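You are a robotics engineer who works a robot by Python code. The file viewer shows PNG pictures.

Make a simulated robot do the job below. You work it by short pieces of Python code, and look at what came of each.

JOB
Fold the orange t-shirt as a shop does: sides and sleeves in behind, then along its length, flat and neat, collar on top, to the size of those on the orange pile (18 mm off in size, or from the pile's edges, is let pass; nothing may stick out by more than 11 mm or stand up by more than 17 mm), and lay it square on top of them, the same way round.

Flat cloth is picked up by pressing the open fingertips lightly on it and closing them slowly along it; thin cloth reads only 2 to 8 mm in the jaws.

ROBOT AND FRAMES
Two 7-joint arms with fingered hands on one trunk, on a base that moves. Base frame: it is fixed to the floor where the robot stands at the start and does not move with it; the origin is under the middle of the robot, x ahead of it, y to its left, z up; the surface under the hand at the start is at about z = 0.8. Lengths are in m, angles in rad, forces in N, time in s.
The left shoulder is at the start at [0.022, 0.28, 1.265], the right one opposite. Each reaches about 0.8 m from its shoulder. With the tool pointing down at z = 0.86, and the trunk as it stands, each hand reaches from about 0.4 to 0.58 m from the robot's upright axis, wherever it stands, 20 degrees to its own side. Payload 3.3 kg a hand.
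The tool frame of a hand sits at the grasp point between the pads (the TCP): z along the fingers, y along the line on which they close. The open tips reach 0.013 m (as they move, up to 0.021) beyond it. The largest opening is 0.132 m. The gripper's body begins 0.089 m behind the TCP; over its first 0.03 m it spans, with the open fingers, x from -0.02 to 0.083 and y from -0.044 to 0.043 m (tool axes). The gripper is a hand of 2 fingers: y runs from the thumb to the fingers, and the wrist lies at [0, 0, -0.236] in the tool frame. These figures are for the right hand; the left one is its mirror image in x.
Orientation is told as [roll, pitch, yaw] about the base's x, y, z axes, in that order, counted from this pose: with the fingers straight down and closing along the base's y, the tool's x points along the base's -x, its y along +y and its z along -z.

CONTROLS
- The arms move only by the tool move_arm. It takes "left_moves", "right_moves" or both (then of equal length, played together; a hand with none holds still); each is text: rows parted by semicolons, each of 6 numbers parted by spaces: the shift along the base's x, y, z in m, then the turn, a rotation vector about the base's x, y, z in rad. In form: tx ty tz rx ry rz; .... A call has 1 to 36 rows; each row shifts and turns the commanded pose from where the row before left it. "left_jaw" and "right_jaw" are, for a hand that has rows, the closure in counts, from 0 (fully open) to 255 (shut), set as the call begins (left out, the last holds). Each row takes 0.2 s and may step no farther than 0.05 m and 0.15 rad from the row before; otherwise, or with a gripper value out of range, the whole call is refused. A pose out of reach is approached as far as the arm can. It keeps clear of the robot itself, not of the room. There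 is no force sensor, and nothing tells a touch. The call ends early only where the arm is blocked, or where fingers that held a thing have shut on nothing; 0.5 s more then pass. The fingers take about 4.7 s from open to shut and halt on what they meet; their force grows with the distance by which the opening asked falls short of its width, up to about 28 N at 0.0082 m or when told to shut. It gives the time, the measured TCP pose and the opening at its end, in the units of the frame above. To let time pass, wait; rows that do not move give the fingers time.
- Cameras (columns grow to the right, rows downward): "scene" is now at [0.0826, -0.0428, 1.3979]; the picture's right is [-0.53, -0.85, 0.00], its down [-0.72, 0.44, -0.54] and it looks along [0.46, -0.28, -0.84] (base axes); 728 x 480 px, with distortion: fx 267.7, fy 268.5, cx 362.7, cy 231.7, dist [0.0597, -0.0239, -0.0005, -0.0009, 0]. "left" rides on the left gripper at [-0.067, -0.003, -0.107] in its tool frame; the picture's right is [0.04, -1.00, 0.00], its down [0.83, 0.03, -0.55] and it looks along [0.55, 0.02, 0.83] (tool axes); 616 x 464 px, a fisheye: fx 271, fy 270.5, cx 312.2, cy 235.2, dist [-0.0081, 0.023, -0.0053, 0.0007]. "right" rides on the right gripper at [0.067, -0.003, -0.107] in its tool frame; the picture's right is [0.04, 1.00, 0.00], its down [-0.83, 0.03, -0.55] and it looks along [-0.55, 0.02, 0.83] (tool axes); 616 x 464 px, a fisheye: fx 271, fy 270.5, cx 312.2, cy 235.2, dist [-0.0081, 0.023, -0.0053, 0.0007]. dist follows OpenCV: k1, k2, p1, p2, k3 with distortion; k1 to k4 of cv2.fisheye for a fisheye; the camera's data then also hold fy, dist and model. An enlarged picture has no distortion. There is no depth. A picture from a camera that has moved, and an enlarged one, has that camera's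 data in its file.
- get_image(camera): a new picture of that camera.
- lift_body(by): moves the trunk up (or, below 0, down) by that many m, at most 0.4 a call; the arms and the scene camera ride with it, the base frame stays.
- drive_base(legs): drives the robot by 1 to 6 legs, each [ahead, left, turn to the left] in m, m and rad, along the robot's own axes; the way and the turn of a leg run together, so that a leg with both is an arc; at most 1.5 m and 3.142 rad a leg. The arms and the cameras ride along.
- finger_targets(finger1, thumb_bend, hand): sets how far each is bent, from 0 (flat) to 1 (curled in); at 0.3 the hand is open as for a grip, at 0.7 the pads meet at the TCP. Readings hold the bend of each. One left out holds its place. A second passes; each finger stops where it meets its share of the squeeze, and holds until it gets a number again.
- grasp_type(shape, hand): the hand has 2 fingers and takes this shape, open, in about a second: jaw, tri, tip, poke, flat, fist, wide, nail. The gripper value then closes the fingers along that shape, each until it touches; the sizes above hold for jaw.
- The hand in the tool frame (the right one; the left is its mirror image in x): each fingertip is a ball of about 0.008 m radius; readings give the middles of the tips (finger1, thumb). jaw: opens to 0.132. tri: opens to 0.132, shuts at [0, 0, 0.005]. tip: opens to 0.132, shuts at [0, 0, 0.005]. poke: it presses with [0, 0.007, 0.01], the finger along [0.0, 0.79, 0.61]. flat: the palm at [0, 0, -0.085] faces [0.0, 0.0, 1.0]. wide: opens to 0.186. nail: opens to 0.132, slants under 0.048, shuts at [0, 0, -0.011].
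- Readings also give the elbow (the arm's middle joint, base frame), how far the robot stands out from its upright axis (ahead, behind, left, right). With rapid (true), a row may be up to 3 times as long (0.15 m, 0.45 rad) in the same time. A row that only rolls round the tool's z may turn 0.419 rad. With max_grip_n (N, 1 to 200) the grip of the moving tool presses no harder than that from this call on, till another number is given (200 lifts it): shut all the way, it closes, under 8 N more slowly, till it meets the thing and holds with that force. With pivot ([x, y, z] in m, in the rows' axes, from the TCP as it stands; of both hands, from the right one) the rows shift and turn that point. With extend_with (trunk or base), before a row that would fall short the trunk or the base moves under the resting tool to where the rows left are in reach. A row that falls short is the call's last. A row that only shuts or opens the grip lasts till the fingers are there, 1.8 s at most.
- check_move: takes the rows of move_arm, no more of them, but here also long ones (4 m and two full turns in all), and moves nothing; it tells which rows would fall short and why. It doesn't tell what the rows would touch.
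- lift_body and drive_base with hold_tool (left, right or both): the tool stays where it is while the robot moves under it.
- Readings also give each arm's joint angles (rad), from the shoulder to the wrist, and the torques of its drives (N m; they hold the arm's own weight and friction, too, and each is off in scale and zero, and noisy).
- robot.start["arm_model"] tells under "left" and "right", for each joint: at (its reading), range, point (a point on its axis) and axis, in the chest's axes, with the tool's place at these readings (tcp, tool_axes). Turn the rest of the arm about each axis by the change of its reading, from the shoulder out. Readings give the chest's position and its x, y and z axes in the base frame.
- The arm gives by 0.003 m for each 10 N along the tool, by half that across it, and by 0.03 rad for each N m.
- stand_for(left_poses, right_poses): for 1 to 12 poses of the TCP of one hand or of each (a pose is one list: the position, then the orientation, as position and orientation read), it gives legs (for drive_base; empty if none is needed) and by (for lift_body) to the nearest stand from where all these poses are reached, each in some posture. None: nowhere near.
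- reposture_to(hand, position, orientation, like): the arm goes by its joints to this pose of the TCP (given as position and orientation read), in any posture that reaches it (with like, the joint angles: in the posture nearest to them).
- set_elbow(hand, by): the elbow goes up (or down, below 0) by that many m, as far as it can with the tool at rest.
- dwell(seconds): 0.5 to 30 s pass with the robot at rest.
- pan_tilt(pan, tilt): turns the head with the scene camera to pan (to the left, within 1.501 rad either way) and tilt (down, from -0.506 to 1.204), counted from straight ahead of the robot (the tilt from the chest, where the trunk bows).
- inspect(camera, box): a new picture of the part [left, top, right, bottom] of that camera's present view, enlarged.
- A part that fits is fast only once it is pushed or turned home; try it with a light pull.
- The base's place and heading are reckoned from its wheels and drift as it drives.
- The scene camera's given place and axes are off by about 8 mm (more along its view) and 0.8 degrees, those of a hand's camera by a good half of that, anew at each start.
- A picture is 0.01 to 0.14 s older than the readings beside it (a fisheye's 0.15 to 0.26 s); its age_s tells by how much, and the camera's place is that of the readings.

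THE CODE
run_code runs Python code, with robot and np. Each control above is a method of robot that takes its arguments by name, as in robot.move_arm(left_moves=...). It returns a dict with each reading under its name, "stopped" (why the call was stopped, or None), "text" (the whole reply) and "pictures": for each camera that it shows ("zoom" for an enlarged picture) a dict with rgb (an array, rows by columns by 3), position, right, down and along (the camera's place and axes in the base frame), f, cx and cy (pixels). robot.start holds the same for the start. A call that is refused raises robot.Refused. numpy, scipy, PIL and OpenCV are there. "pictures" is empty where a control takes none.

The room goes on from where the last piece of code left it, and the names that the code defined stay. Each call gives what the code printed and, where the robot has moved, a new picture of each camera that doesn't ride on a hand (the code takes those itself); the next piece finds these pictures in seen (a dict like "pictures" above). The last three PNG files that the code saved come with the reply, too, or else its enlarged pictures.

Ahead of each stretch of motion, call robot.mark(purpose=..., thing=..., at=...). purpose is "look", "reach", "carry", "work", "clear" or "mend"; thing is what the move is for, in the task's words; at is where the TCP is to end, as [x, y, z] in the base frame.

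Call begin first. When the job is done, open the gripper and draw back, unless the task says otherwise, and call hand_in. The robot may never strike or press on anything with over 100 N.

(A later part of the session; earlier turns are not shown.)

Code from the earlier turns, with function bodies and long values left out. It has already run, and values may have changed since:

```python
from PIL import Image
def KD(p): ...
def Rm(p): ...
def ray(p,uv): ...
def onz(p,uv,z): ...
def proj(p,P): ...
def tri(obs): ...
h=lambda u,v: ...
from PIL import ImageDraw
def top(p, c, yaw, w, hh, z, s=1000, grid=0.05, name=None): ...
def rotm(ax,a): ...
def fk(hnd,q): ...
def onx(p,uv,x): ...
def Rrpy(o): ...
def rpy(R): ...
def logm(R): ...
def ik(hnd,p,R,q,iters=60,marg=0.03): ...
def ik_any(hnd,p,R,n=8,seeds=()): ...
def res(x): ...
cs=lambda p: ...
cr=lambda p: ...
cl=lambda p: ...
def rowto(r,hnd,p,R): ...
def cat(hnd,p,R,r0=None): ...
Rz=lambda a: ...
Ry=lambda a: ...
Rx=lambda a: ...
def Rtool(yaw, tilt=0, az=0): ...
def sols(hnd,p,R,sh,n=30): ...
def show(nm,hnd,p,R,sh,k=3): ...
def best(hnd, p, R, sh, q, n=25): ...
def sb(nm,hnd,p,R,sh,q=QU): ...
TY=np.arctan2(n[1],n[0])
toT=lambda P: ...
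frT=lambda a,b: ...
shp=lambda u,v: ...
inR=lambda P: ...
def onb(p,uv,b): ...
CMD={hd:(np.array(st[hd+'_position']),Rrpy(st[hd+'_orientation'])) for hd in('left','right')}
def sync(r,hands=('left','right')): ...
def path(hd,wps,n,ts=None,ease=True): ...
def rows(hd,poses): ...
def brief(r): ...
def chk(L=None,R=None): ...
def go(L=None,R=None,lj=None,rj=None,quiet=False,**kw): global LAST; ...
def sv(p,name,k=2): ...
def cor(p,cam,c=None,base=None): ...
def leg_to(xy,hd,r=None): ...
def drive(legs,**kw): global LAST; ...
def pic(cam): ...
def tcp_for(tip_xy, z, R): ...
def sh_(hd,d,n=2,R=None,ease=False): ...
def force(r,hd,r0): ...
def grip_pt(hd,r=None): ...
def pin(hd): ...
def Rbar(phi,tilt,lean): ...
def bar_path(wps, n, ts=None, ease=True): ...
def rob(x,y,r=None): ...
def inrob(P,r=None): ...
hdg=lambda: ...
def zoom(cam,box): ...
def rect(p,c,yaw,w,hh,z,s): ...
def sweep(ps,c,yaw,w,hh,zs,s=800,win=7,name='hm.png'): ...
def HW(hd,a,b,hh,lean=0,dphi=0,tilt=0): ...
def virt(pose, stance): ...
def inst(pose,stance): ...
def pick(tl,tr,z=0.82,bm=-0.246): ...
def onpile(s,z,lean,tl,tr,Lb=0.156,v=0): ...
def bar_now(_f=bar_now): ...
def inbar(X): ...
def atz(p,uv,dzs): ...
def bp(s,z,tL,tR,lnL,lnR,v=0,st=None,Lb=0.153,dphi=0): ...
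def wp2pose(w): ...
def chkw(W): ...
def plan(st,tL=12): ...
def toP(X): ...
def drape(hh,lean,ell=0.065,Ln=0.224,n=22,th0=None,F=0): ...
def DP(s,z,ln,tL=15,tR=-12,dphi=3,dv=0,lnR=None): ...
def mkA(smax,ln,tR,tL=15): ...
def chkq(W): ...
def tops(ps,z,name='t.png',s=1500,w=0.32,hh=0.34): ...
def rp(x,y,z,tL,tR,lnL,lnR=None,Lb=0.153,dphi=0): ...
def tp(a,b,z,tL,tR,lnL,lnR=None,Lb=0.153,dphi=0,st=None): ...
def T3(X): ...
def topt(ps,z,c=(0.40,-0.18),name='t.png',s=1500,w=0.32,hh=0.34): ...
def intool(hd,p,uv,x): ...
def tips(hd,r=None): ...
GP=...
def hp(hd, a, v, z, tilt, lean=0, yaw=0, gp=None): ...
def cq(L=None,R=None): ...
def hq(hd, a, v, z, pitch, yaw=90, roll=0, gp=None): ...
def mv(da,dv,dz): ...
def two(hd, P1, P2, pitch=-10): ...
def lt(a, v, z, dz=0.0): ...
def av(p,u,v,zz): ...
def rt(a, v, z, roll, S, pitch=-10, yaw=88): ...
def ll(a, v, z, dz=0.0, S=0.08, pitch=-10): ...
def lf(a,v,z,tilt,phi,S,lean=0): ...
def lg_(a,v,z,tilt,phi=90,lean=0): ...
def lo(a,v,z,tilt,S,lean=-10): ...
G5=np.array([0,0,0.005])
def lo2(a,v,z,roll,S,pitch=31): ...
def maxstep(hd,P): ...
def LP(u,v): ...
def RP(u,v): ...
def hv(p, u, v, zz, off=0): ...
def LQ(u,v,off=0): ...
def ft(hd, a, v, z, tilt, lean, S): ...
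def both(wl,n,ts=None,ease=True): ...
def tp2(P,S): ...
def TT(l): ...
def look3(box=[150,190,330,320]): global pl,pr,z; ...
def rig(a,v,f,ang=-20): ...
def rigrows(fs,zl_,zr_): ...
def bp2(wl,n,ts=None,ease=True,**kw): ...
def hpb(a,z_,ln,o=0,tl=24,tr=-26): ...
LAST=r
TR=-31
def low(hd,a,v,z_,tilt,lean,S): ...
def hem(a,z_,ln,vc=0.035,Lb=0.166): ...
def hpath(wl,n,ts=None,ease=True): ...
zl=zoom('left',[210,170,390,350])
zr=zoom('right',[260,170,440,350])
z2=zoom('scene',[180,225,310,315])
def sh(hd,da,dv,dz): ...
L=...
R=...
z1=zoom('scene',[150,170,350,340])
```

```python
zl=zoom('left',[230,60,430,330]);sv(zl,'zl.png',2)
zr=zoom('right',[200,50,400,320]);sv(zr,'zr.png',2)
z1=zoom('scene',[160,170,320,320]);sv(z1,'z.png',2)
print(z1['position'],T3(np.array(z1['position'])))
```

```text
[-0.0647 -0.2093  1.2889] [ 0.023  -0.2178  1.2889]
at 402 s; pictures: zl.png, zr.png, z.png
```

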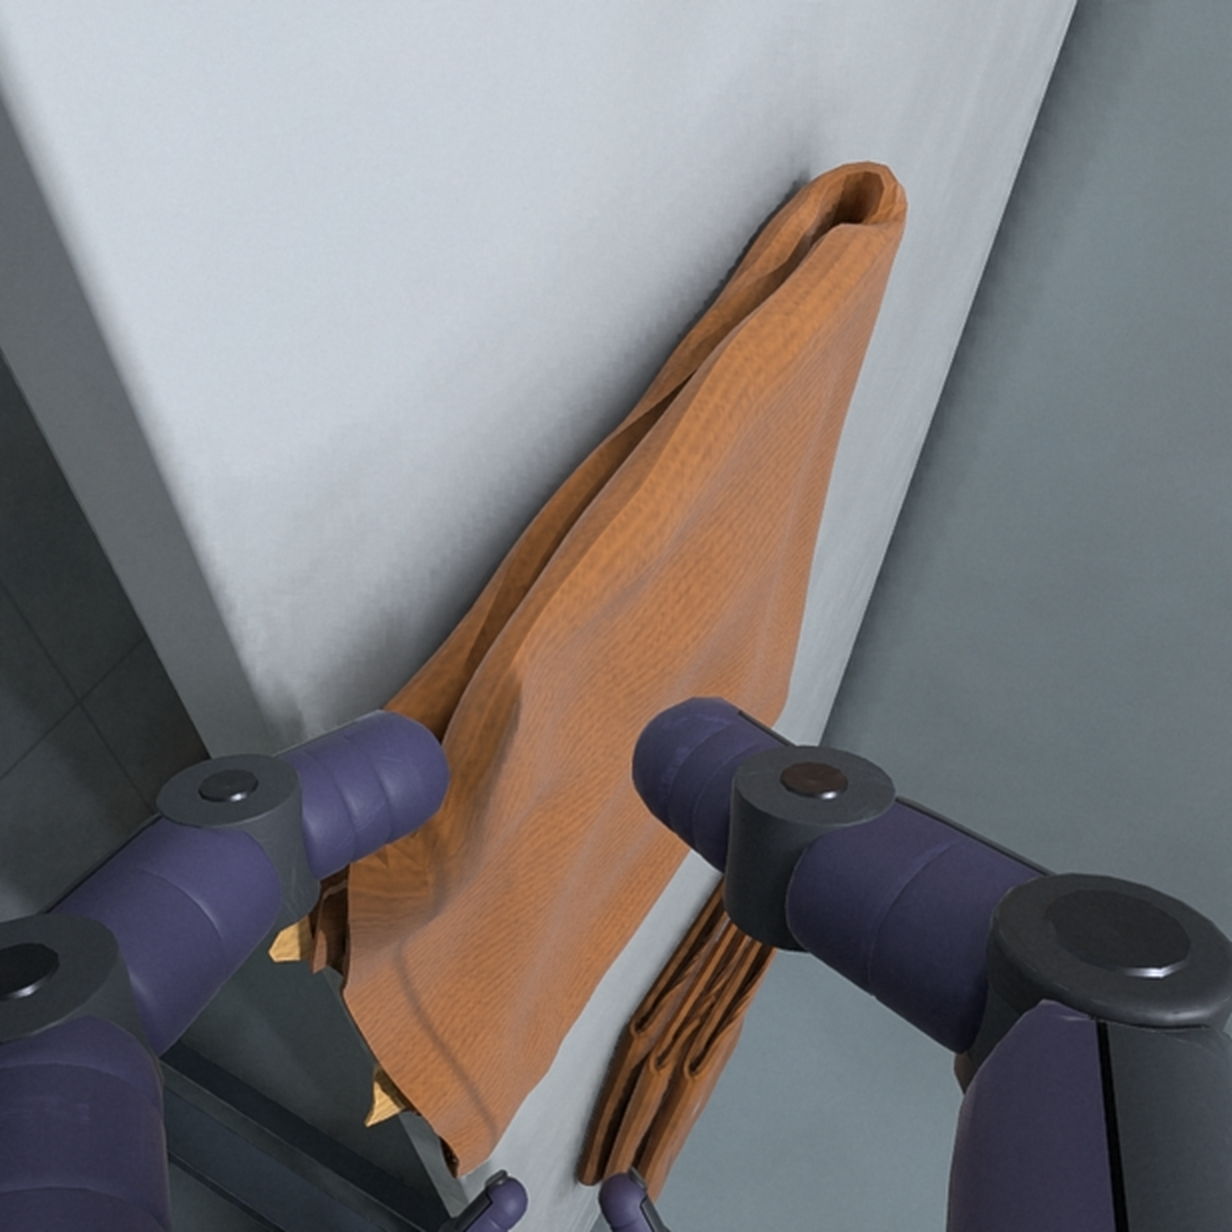

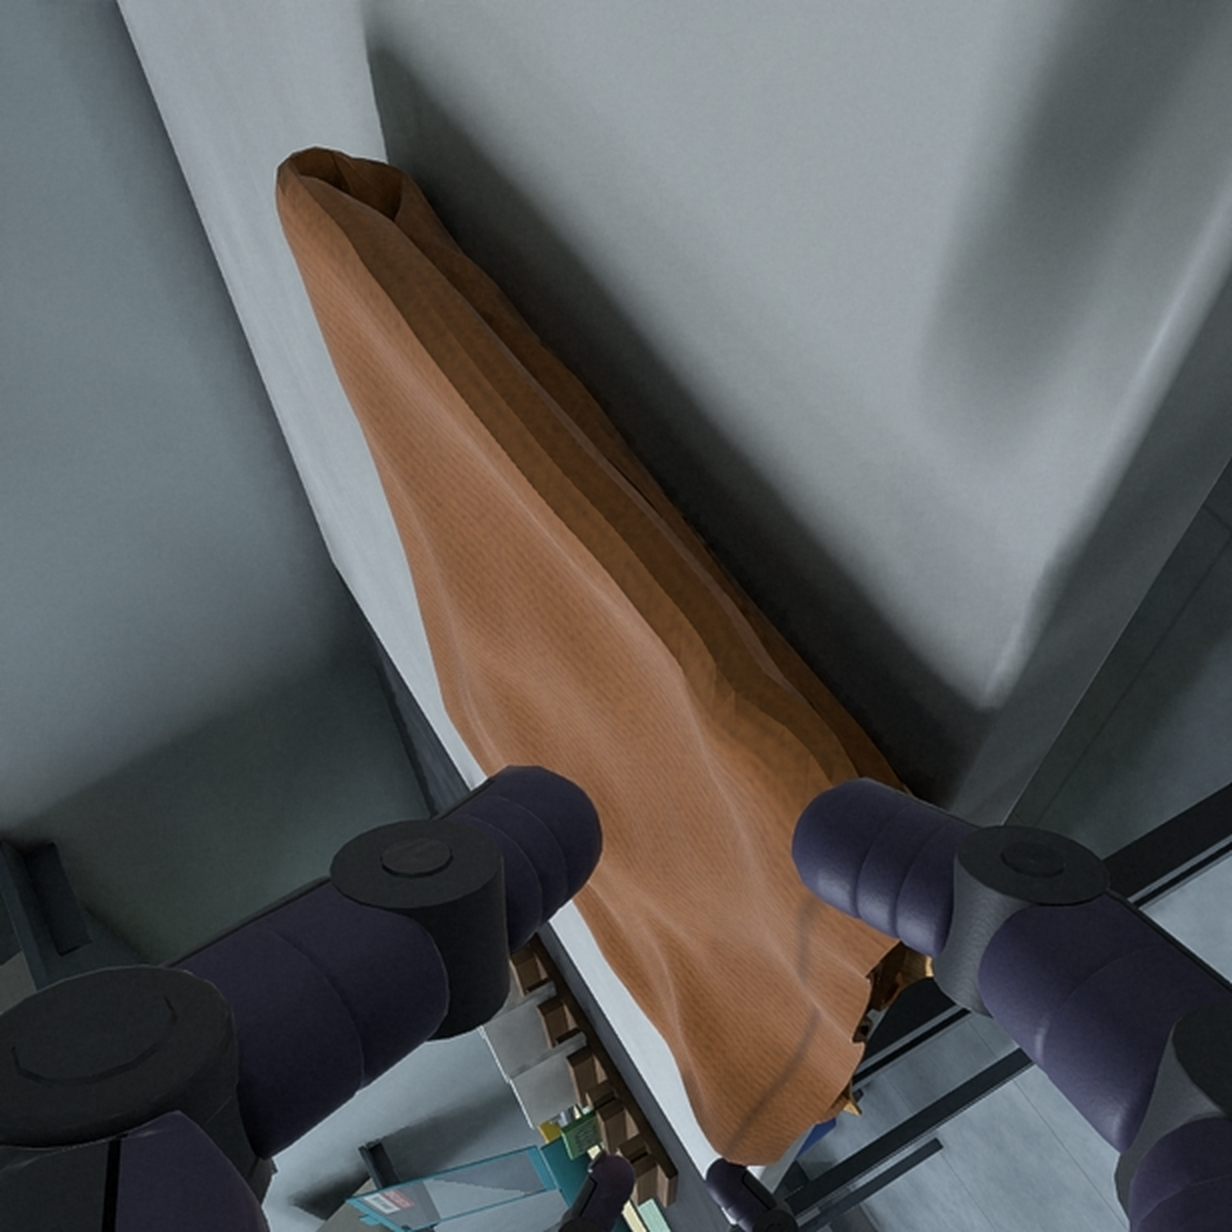

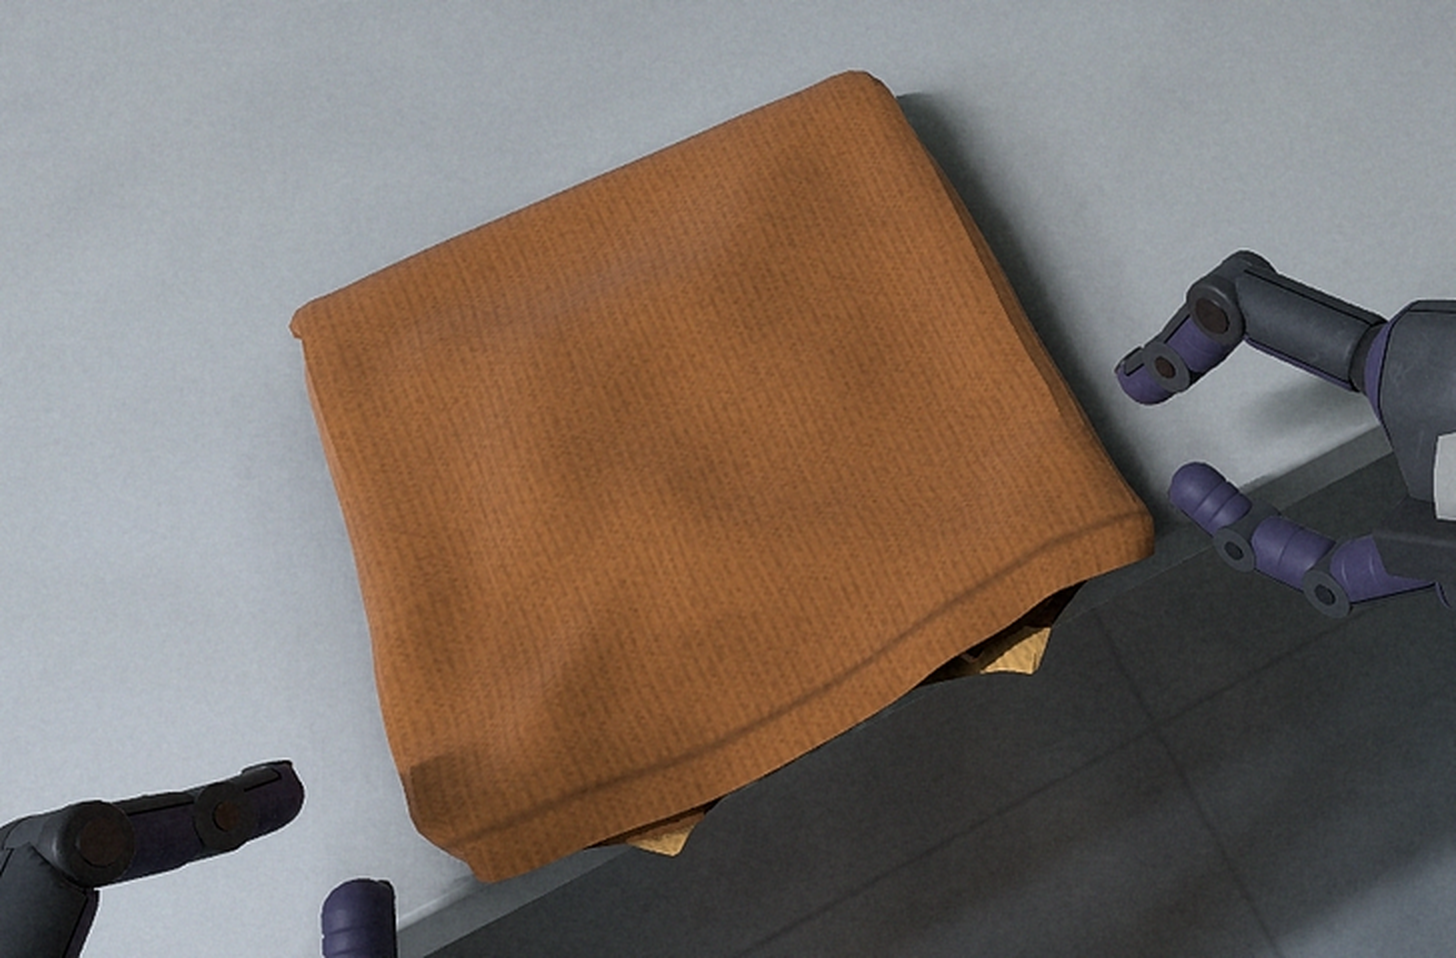

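```python
Lsil=[(291,325),(304,365),(325,455),(350,545),(372,635),(388,725),(408,800),(420,832)]
Rsil=[(893,98),(935,165),(990,260),(1045,355),(1100,445),(1150,515)]
cols={0.810:'blue',0.818:'green',0.826:'red',0.834:'yellow'}
for nm,zz_,sil in (('zl.png',zl,Lsil),('zr.png',zr,Rsil)):
    I=Image.fromarray(zz_['rgb']).resize((1232,1232),Image.LANCZOS);d=ImageDraw.Draw(I)
    for zh,c in cols.items():
        P=np.array([np.ravel(onz(z1,h(*p),zh)) for p in sil]);uv=proj(zz_,P)*2+0.5
        d.line([tuple(x) for x in uv],fill=c,width=1)
        for x in uv:d.ellipse([x[0]-3,x[1]-3,x[0]+3,x[1]+3],outline=c)
        print(nm,zh,[tuple(np.round(T3(p)[:2]+[0,0.18],3)) for p in P])
    I.save(nm)
```

```text
zl.png 0.81 [(np.float64(0.522), np.float64(0.147)), (np.float64(0.503), np.float64(0.146)), (np.float64(0.463), np.float64(0.147)), (np.float64(0.424), np.float64(0.146)), (np.float64(0.389), np.float64(0.146)), (np.float64(0.356), np.float64(0.148)), (np.float64(0.329), np.float64(0.148)), (np.float64(0.318), np.float64(0.147))]
zl.png 0.818 [(np.float64(0.514), np.float64(0.144)), (np.float64(0.495), np.float64(0.143)), (np.float64(0.455), np.float64(0.144)), (np.float64(0.418), np.float64(0.143)), (np.float64(0.383), np.float64(0.143)), (np.float64(0.351), np.float64(0.145)), (np.float64(0.324), np.float64(0.145)), (np.float64(0.313), np.float64(0.144))]
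zl.png 0.826 [(np.float64(0.506), np.float64(0.141)), (np.float64(0.487), np.float64(0.14)), (np.float64(0.448), np.float64(0.141)), (np.float64(0.411), np.float64(0.14)), (np.float64(0.376), np.float64(0.14)), (np.float64(0.345), np.float64(0.142)), (np.float64(0.319), np.float64(0.142)), (np.float64(0.308), np.float64(0.141))]
zl.png 0.834 [(np.float64(0.497), np.float64(0.138)), (np.float64(0.479), np.float64(0.137)), (np.float64(0.441), np.float64(0.137)), (np.float64(0.404), np.float64(0.137)), (np.float64(0.37), np.float64(0.137)), (np.float64(0.339), np.float64(0.139)), (np.float64(0.314), np.float64(0.139)), (np.float64(0.303), np.float64(0.138))]
zr.png 0.81 [(np.float64(0.517), np.float64(-0.065)), (np.float64(0.478), np.float64(-0.067)), (np.float64(0.428), np.float64(-0.068)), (np.float64(0.381), np.float64(-0.069)), (np.float64(0.339), np.float64(-0.071)), (np.float64(0.307), np.float64(-0.074))]
zr.png 0.818 [(np.float64(0.509), np.float64(-0.064)), (np.float64(0.471), np.float64(-0.066)), (np.float64(0.421), np.float64(-0.067)), (np.float64(0.375), np.float64(-0.069)), (np.float64(0.333), np.float64(-0.07)), (np.float64(0.302), np.float64(-0.074))]
zr.png 0.826 [(np.float64(0.501), np.float64(-0.064)), (np.float64(0.463), np.float64(-0.066)), (np.float64(0.414), np.float64(-0.067)), (np.float64(0.369), np.float64(-0.068)), (np.float64(0.328), np.float64(-0.07)), (np.float64(0.297), np.float64(-0.073))]
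zr.png 0.834 [(np.float64(0.492), np.float64(-0.063)), (np.float64(0.456), np.float64(-0.065)), (np.float64(0.407), np.float64(-0.066)), (np.float64(0.363), np.float64(-0.068)), (np.float64(0.323), np.float64(-0.069)), (np.float64(0.292), np.float64(-0.072))]
at 402 s; pictures: zl.png, zr.png
```

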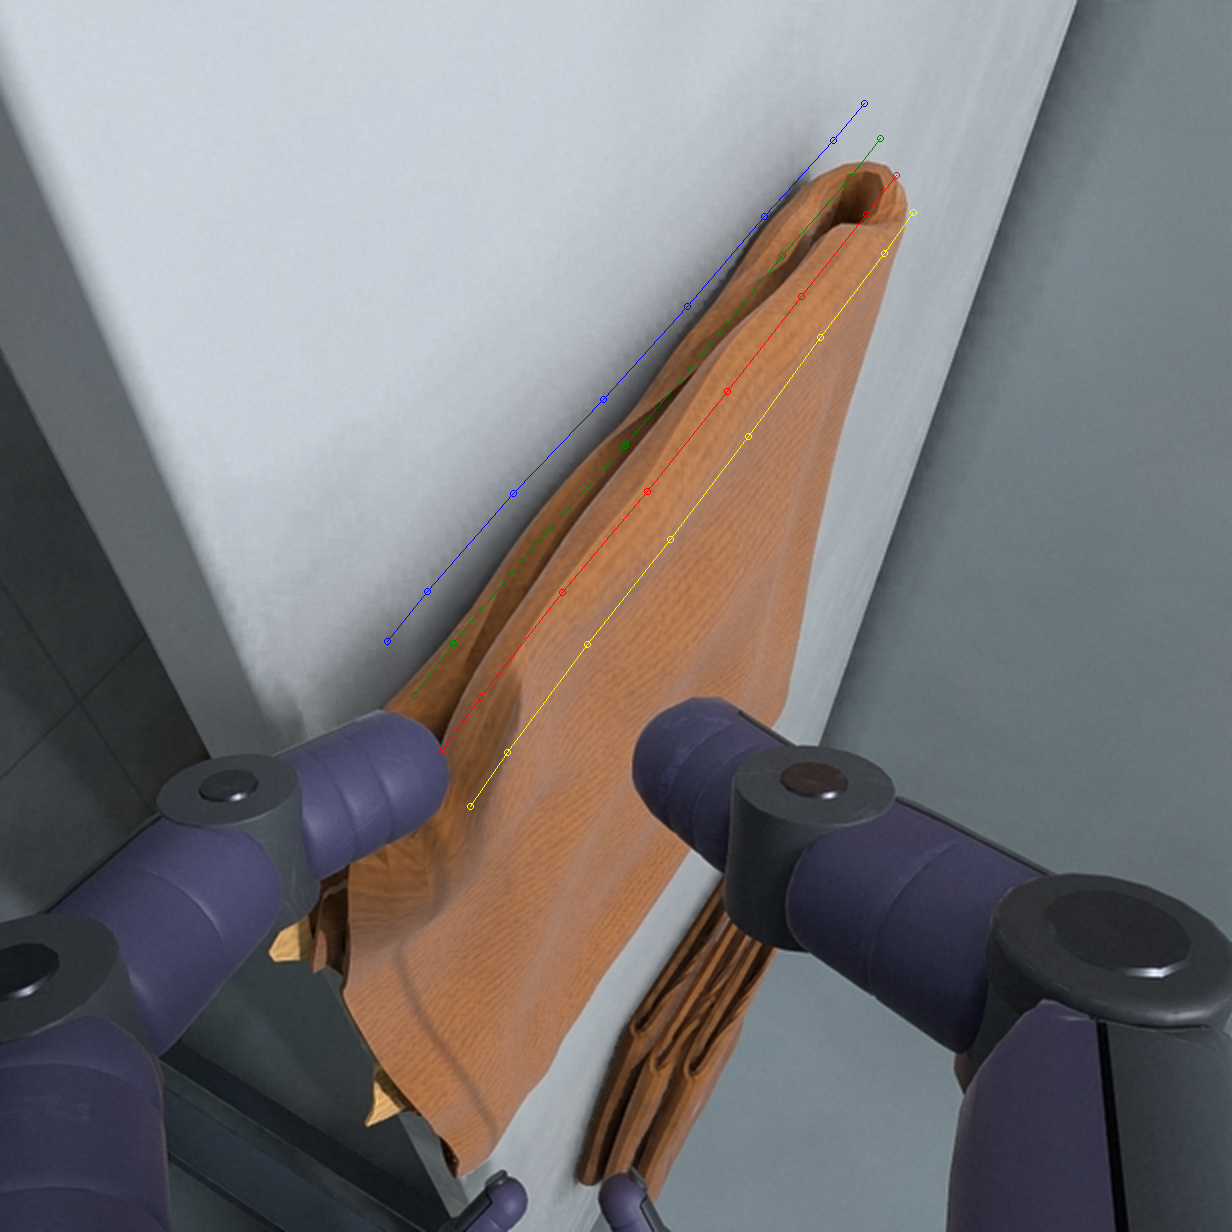

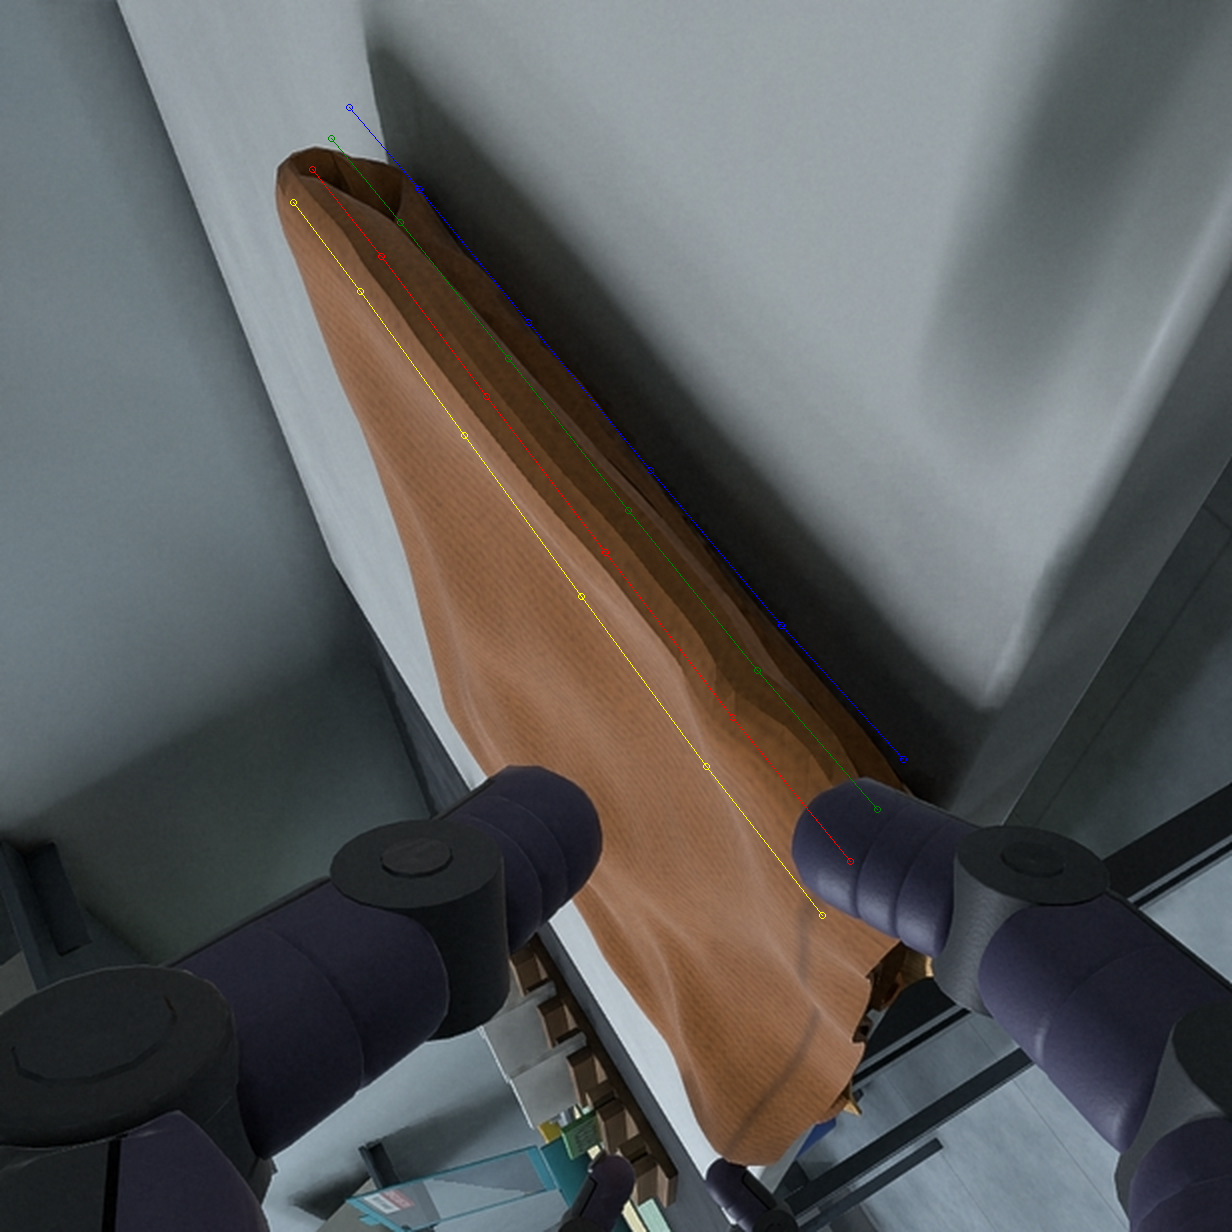

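```python
def tool_on_x(p,uv,hd,x):
    d=ray(p,uv)[0];o=np.array(p['position']);P0,R_=np.array(LAST[hd+'_position']),CMD[hd][1]
    dl=R_.T@d;ol=R_.T@(o-P0);t=(x-ol[0])/dl[0];return np.round(ol+t*dl,4)
for uv in [(229,785),(5,968),(813,778),(1115,925)]:
    print(tool_on_x(zl,h(*uv),'left',-0.011))
print(LAST['left_fingertips'])
print(TT([(z1,h(676,856)),(zl,h(272,957))]),TT([(z1,h(1033,675)),(zl,h(368,1126))]))
print(TT([(z1,h(1150,553)),(zl,h(457,1176))]),TT([(z1,h(492,882)),(zr,h(775,1160))]),TT([(z1,h(420,832)),(zr,h(715,1155))]))
print(TT([(z1,h(690,822)),(zl,h(318,972))]))
```

```text
[-0.011   0.0323 -0.0181]
[-0.011   0.044  -0.0468]
[-0.011  -0.0286 -0.0206]
[-0.011  -0.0472 -0.0456]
[[-0.0004, 0.02, 0.0053], [0.0003, -0.0213, 0.0053]]
(array([ 0.2806, -0.091 ,  0.7987]), 0.7987, array([0.0004, 0.0004])) (array([ 0.2809, -0.2013,  0.7991]), 0.7991, array([0.0007, 0.0007]))
(array([ 0.29  , -0.2482,  0.8186]), 0.8186, array([0.0005, 0.0005])) (array([ 0.2866, -0.0507,  0.8183]), 0.8183, array([0.0015, 0.0015])) (array([ 0.3   , -0.0428,  0.8336]), 0.8336, array([0.0029, 0.0029]))
(array([ 0.2849, -0.0989,  0.8048]), 0.8048, array([0.0001, 0.0001]))
at 402 s; pictures: none, as the robot has not moved
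```

```python
S=0.053
def lows(wl,wr,n,ts=None,ln=58,S=0.053,ease=True):
    return path('left',[low('left',*w,24,ln,S) for w in wl],n,ts,ease),path('right',[low('right',*w,TR,ln,S) for w in wr],n,ts,ease)
L,R=lows([(0.298,0.158,0.816),(0.302,0.153,0.8097),(0.302,0.136,0.8097),(0.302,0.130,0.818),(0.303,0.121,0.8245)],
         [(0.299,-0.090,0.816),(0.303,-0.085,0.8095),(0.303,-0.068,0.8095),(0.303,-0.062,0.817),(0.304,-0.053,0.823)],11,[2,3.5,6.5,8.5,11],ease=False)
print(cq(L,R))
robot.mark(purpose='mend',thing='orange t-shirt',at=[float(x) for x in R[-1][0]])
r=go(L,R,185,185,quiet=True);print(tips('left'),tips('right'))
look3([165,215,325,325])
```

```text
every row is in reach
[[0.3033, -0.0603, 0.8262], [0.3318, -0.0598, 0.871]] [[0.3045, -0.2338, 0.8244], [0.3313, -0.2326, 0.8691]]
at 405 s; pictures: scene, lr.png, z.png
```

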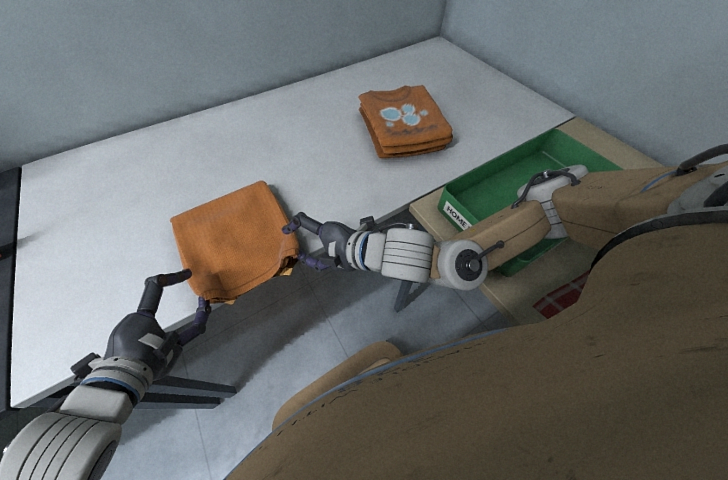

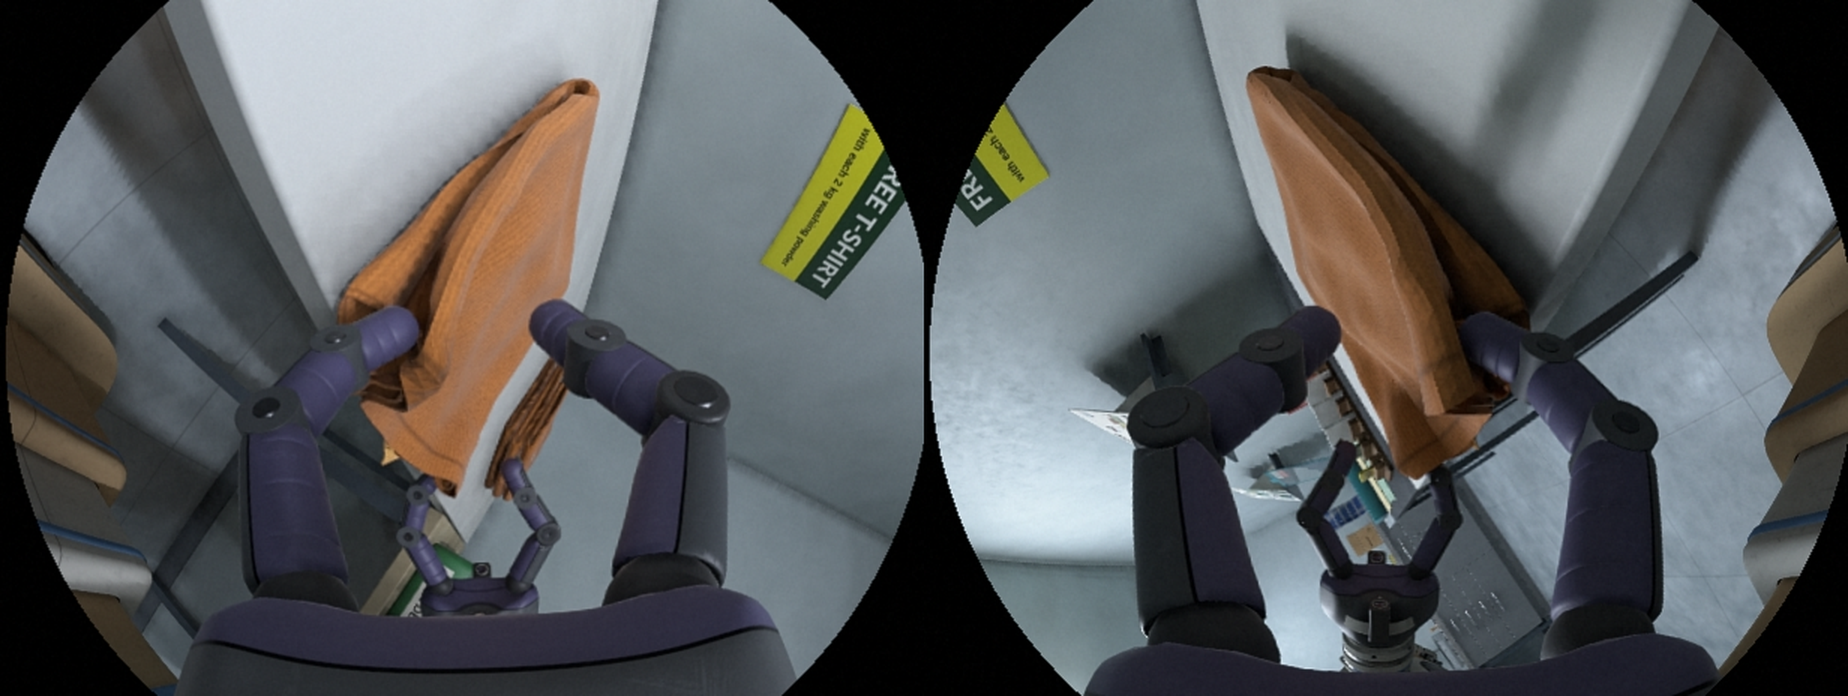

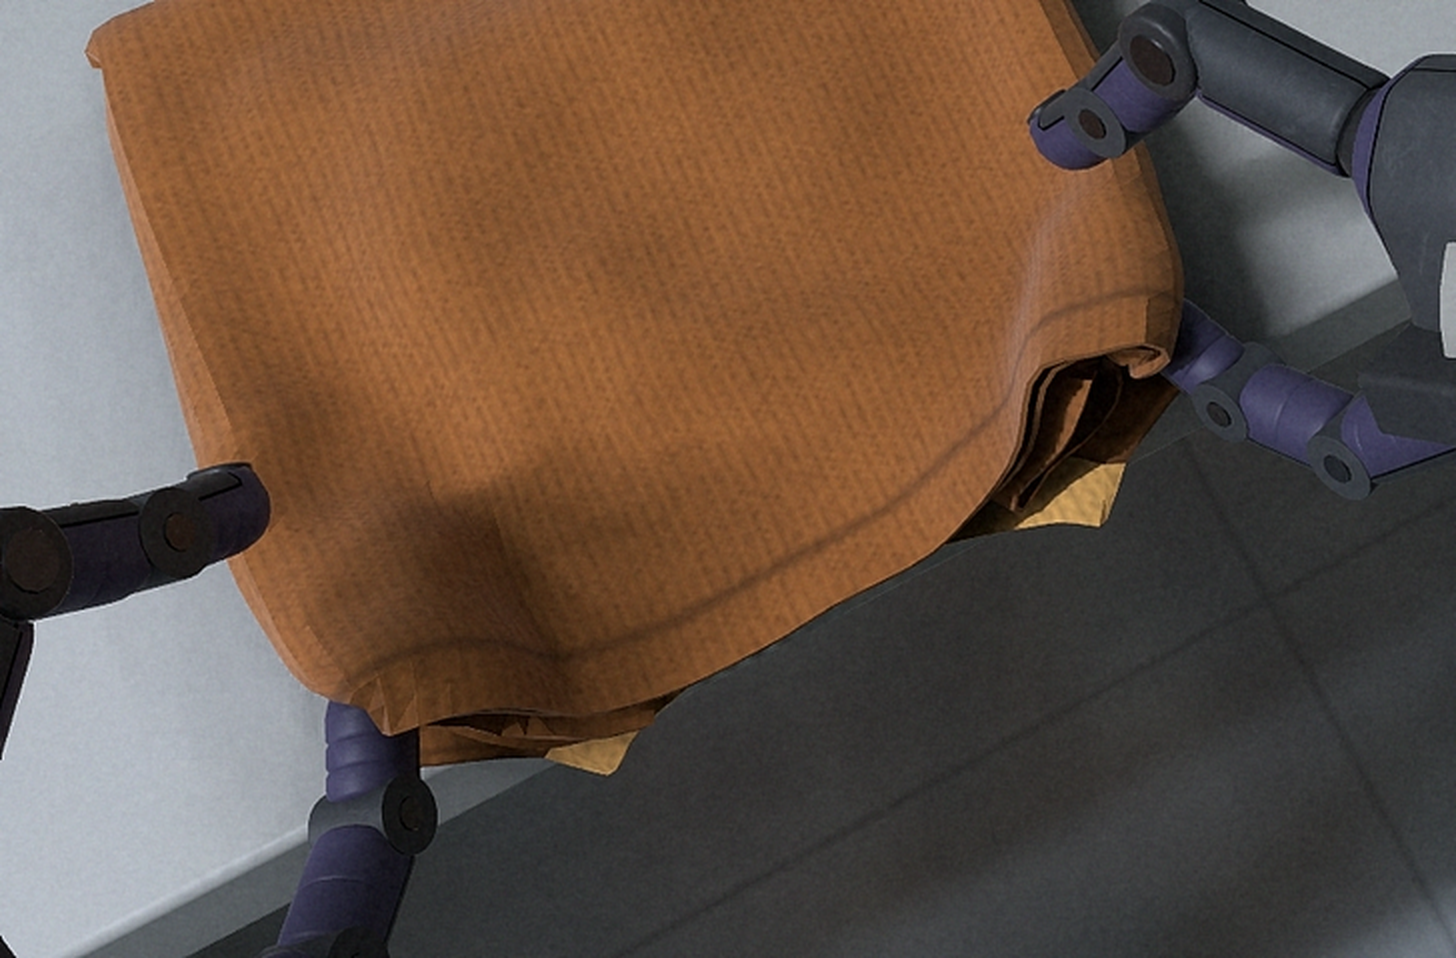

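```python
L,R=lows([(0.305,0.110,0.823),(0.307,0.092,0.821)],[(0.306,-0.042,0.8215),(0.308,-0.024,0.820)],6,[2.4,6],S=0.064)
L2,R2=lows([(0.307,0.068,0.820)],[(0.308,0.002,0.820)],5,S=0.064)
print(cq(L,R),cq(L+[L2[-1]],R+[R2[-1]]))
r=go(L,R,164,164,quiet=True);print(tips('left'),tips('right'))
look3([165,215,325,325])
```

```text
every row is in reach every row is in reach
[[0.3078, -0.0888, 0.8236], [0.3409, -0.0881, 0.876]] [[0.3091, -0.2028, 0.8218], [0.341, -0.2041, 0.8755]]
at 407 s; pictures: scene, lr.png, z.png
```

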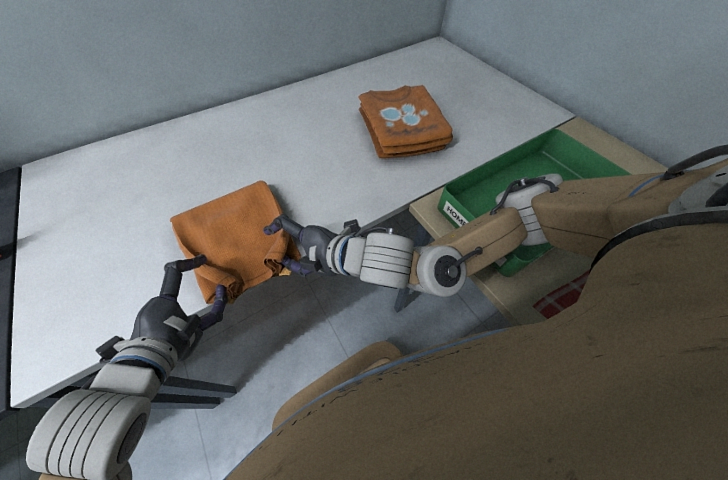

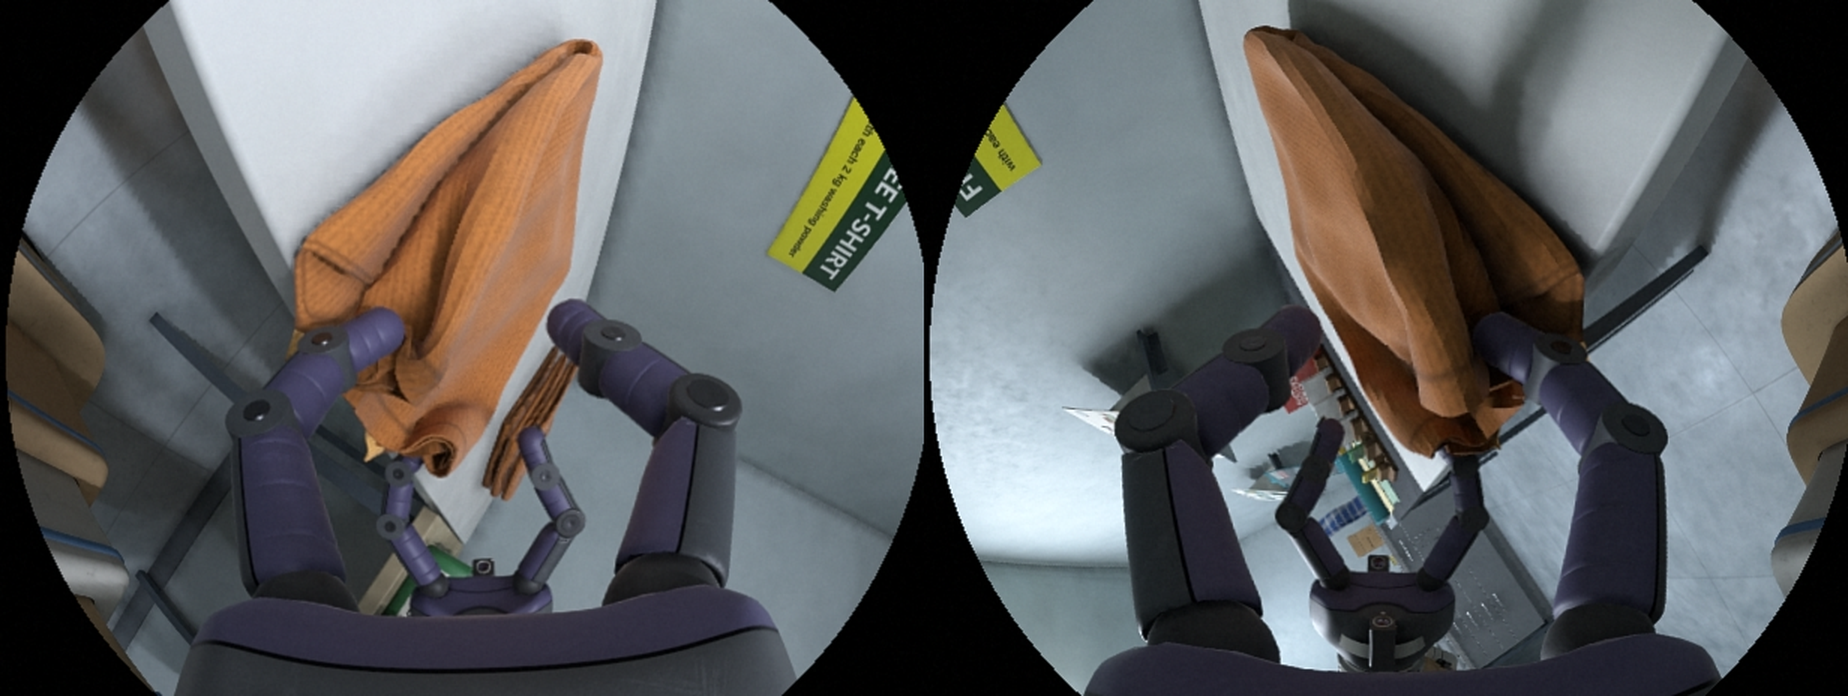

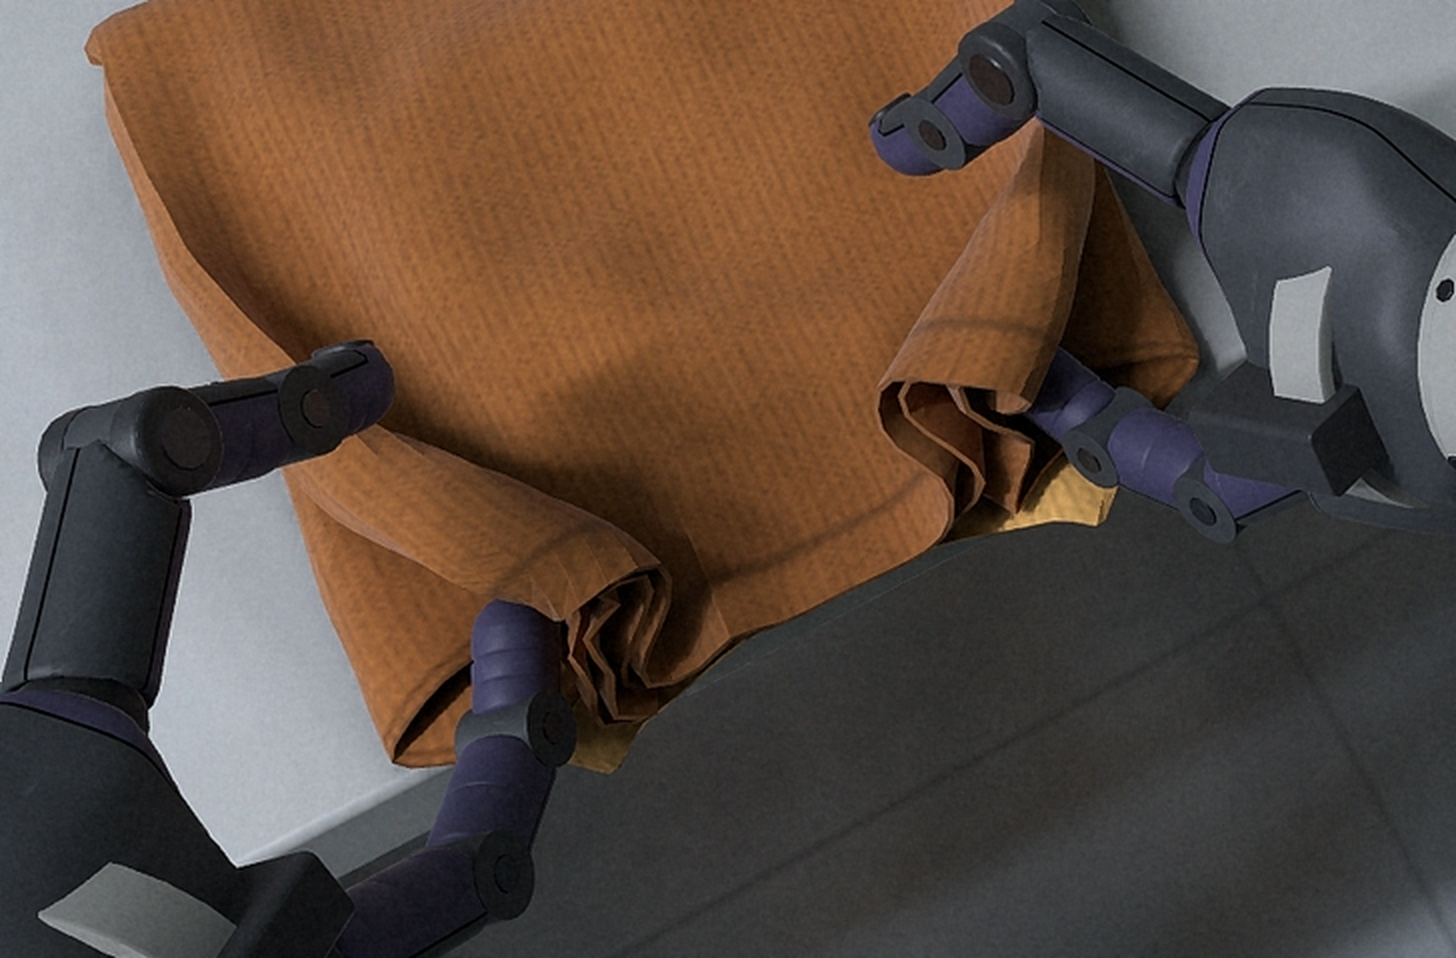

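```python
za=zoom('scene',[205,270,255,310]);sv(za,'zl.png',2)
zb=zoom('scene',[255,245,305,285]);sv(zb,'zr.png',2)
zc=zoom('left',[235,235,335,335]);sv(zc,'z.png',2)
```

```text
at 407 s; pictures: zl.png, zr.png, z.png
```

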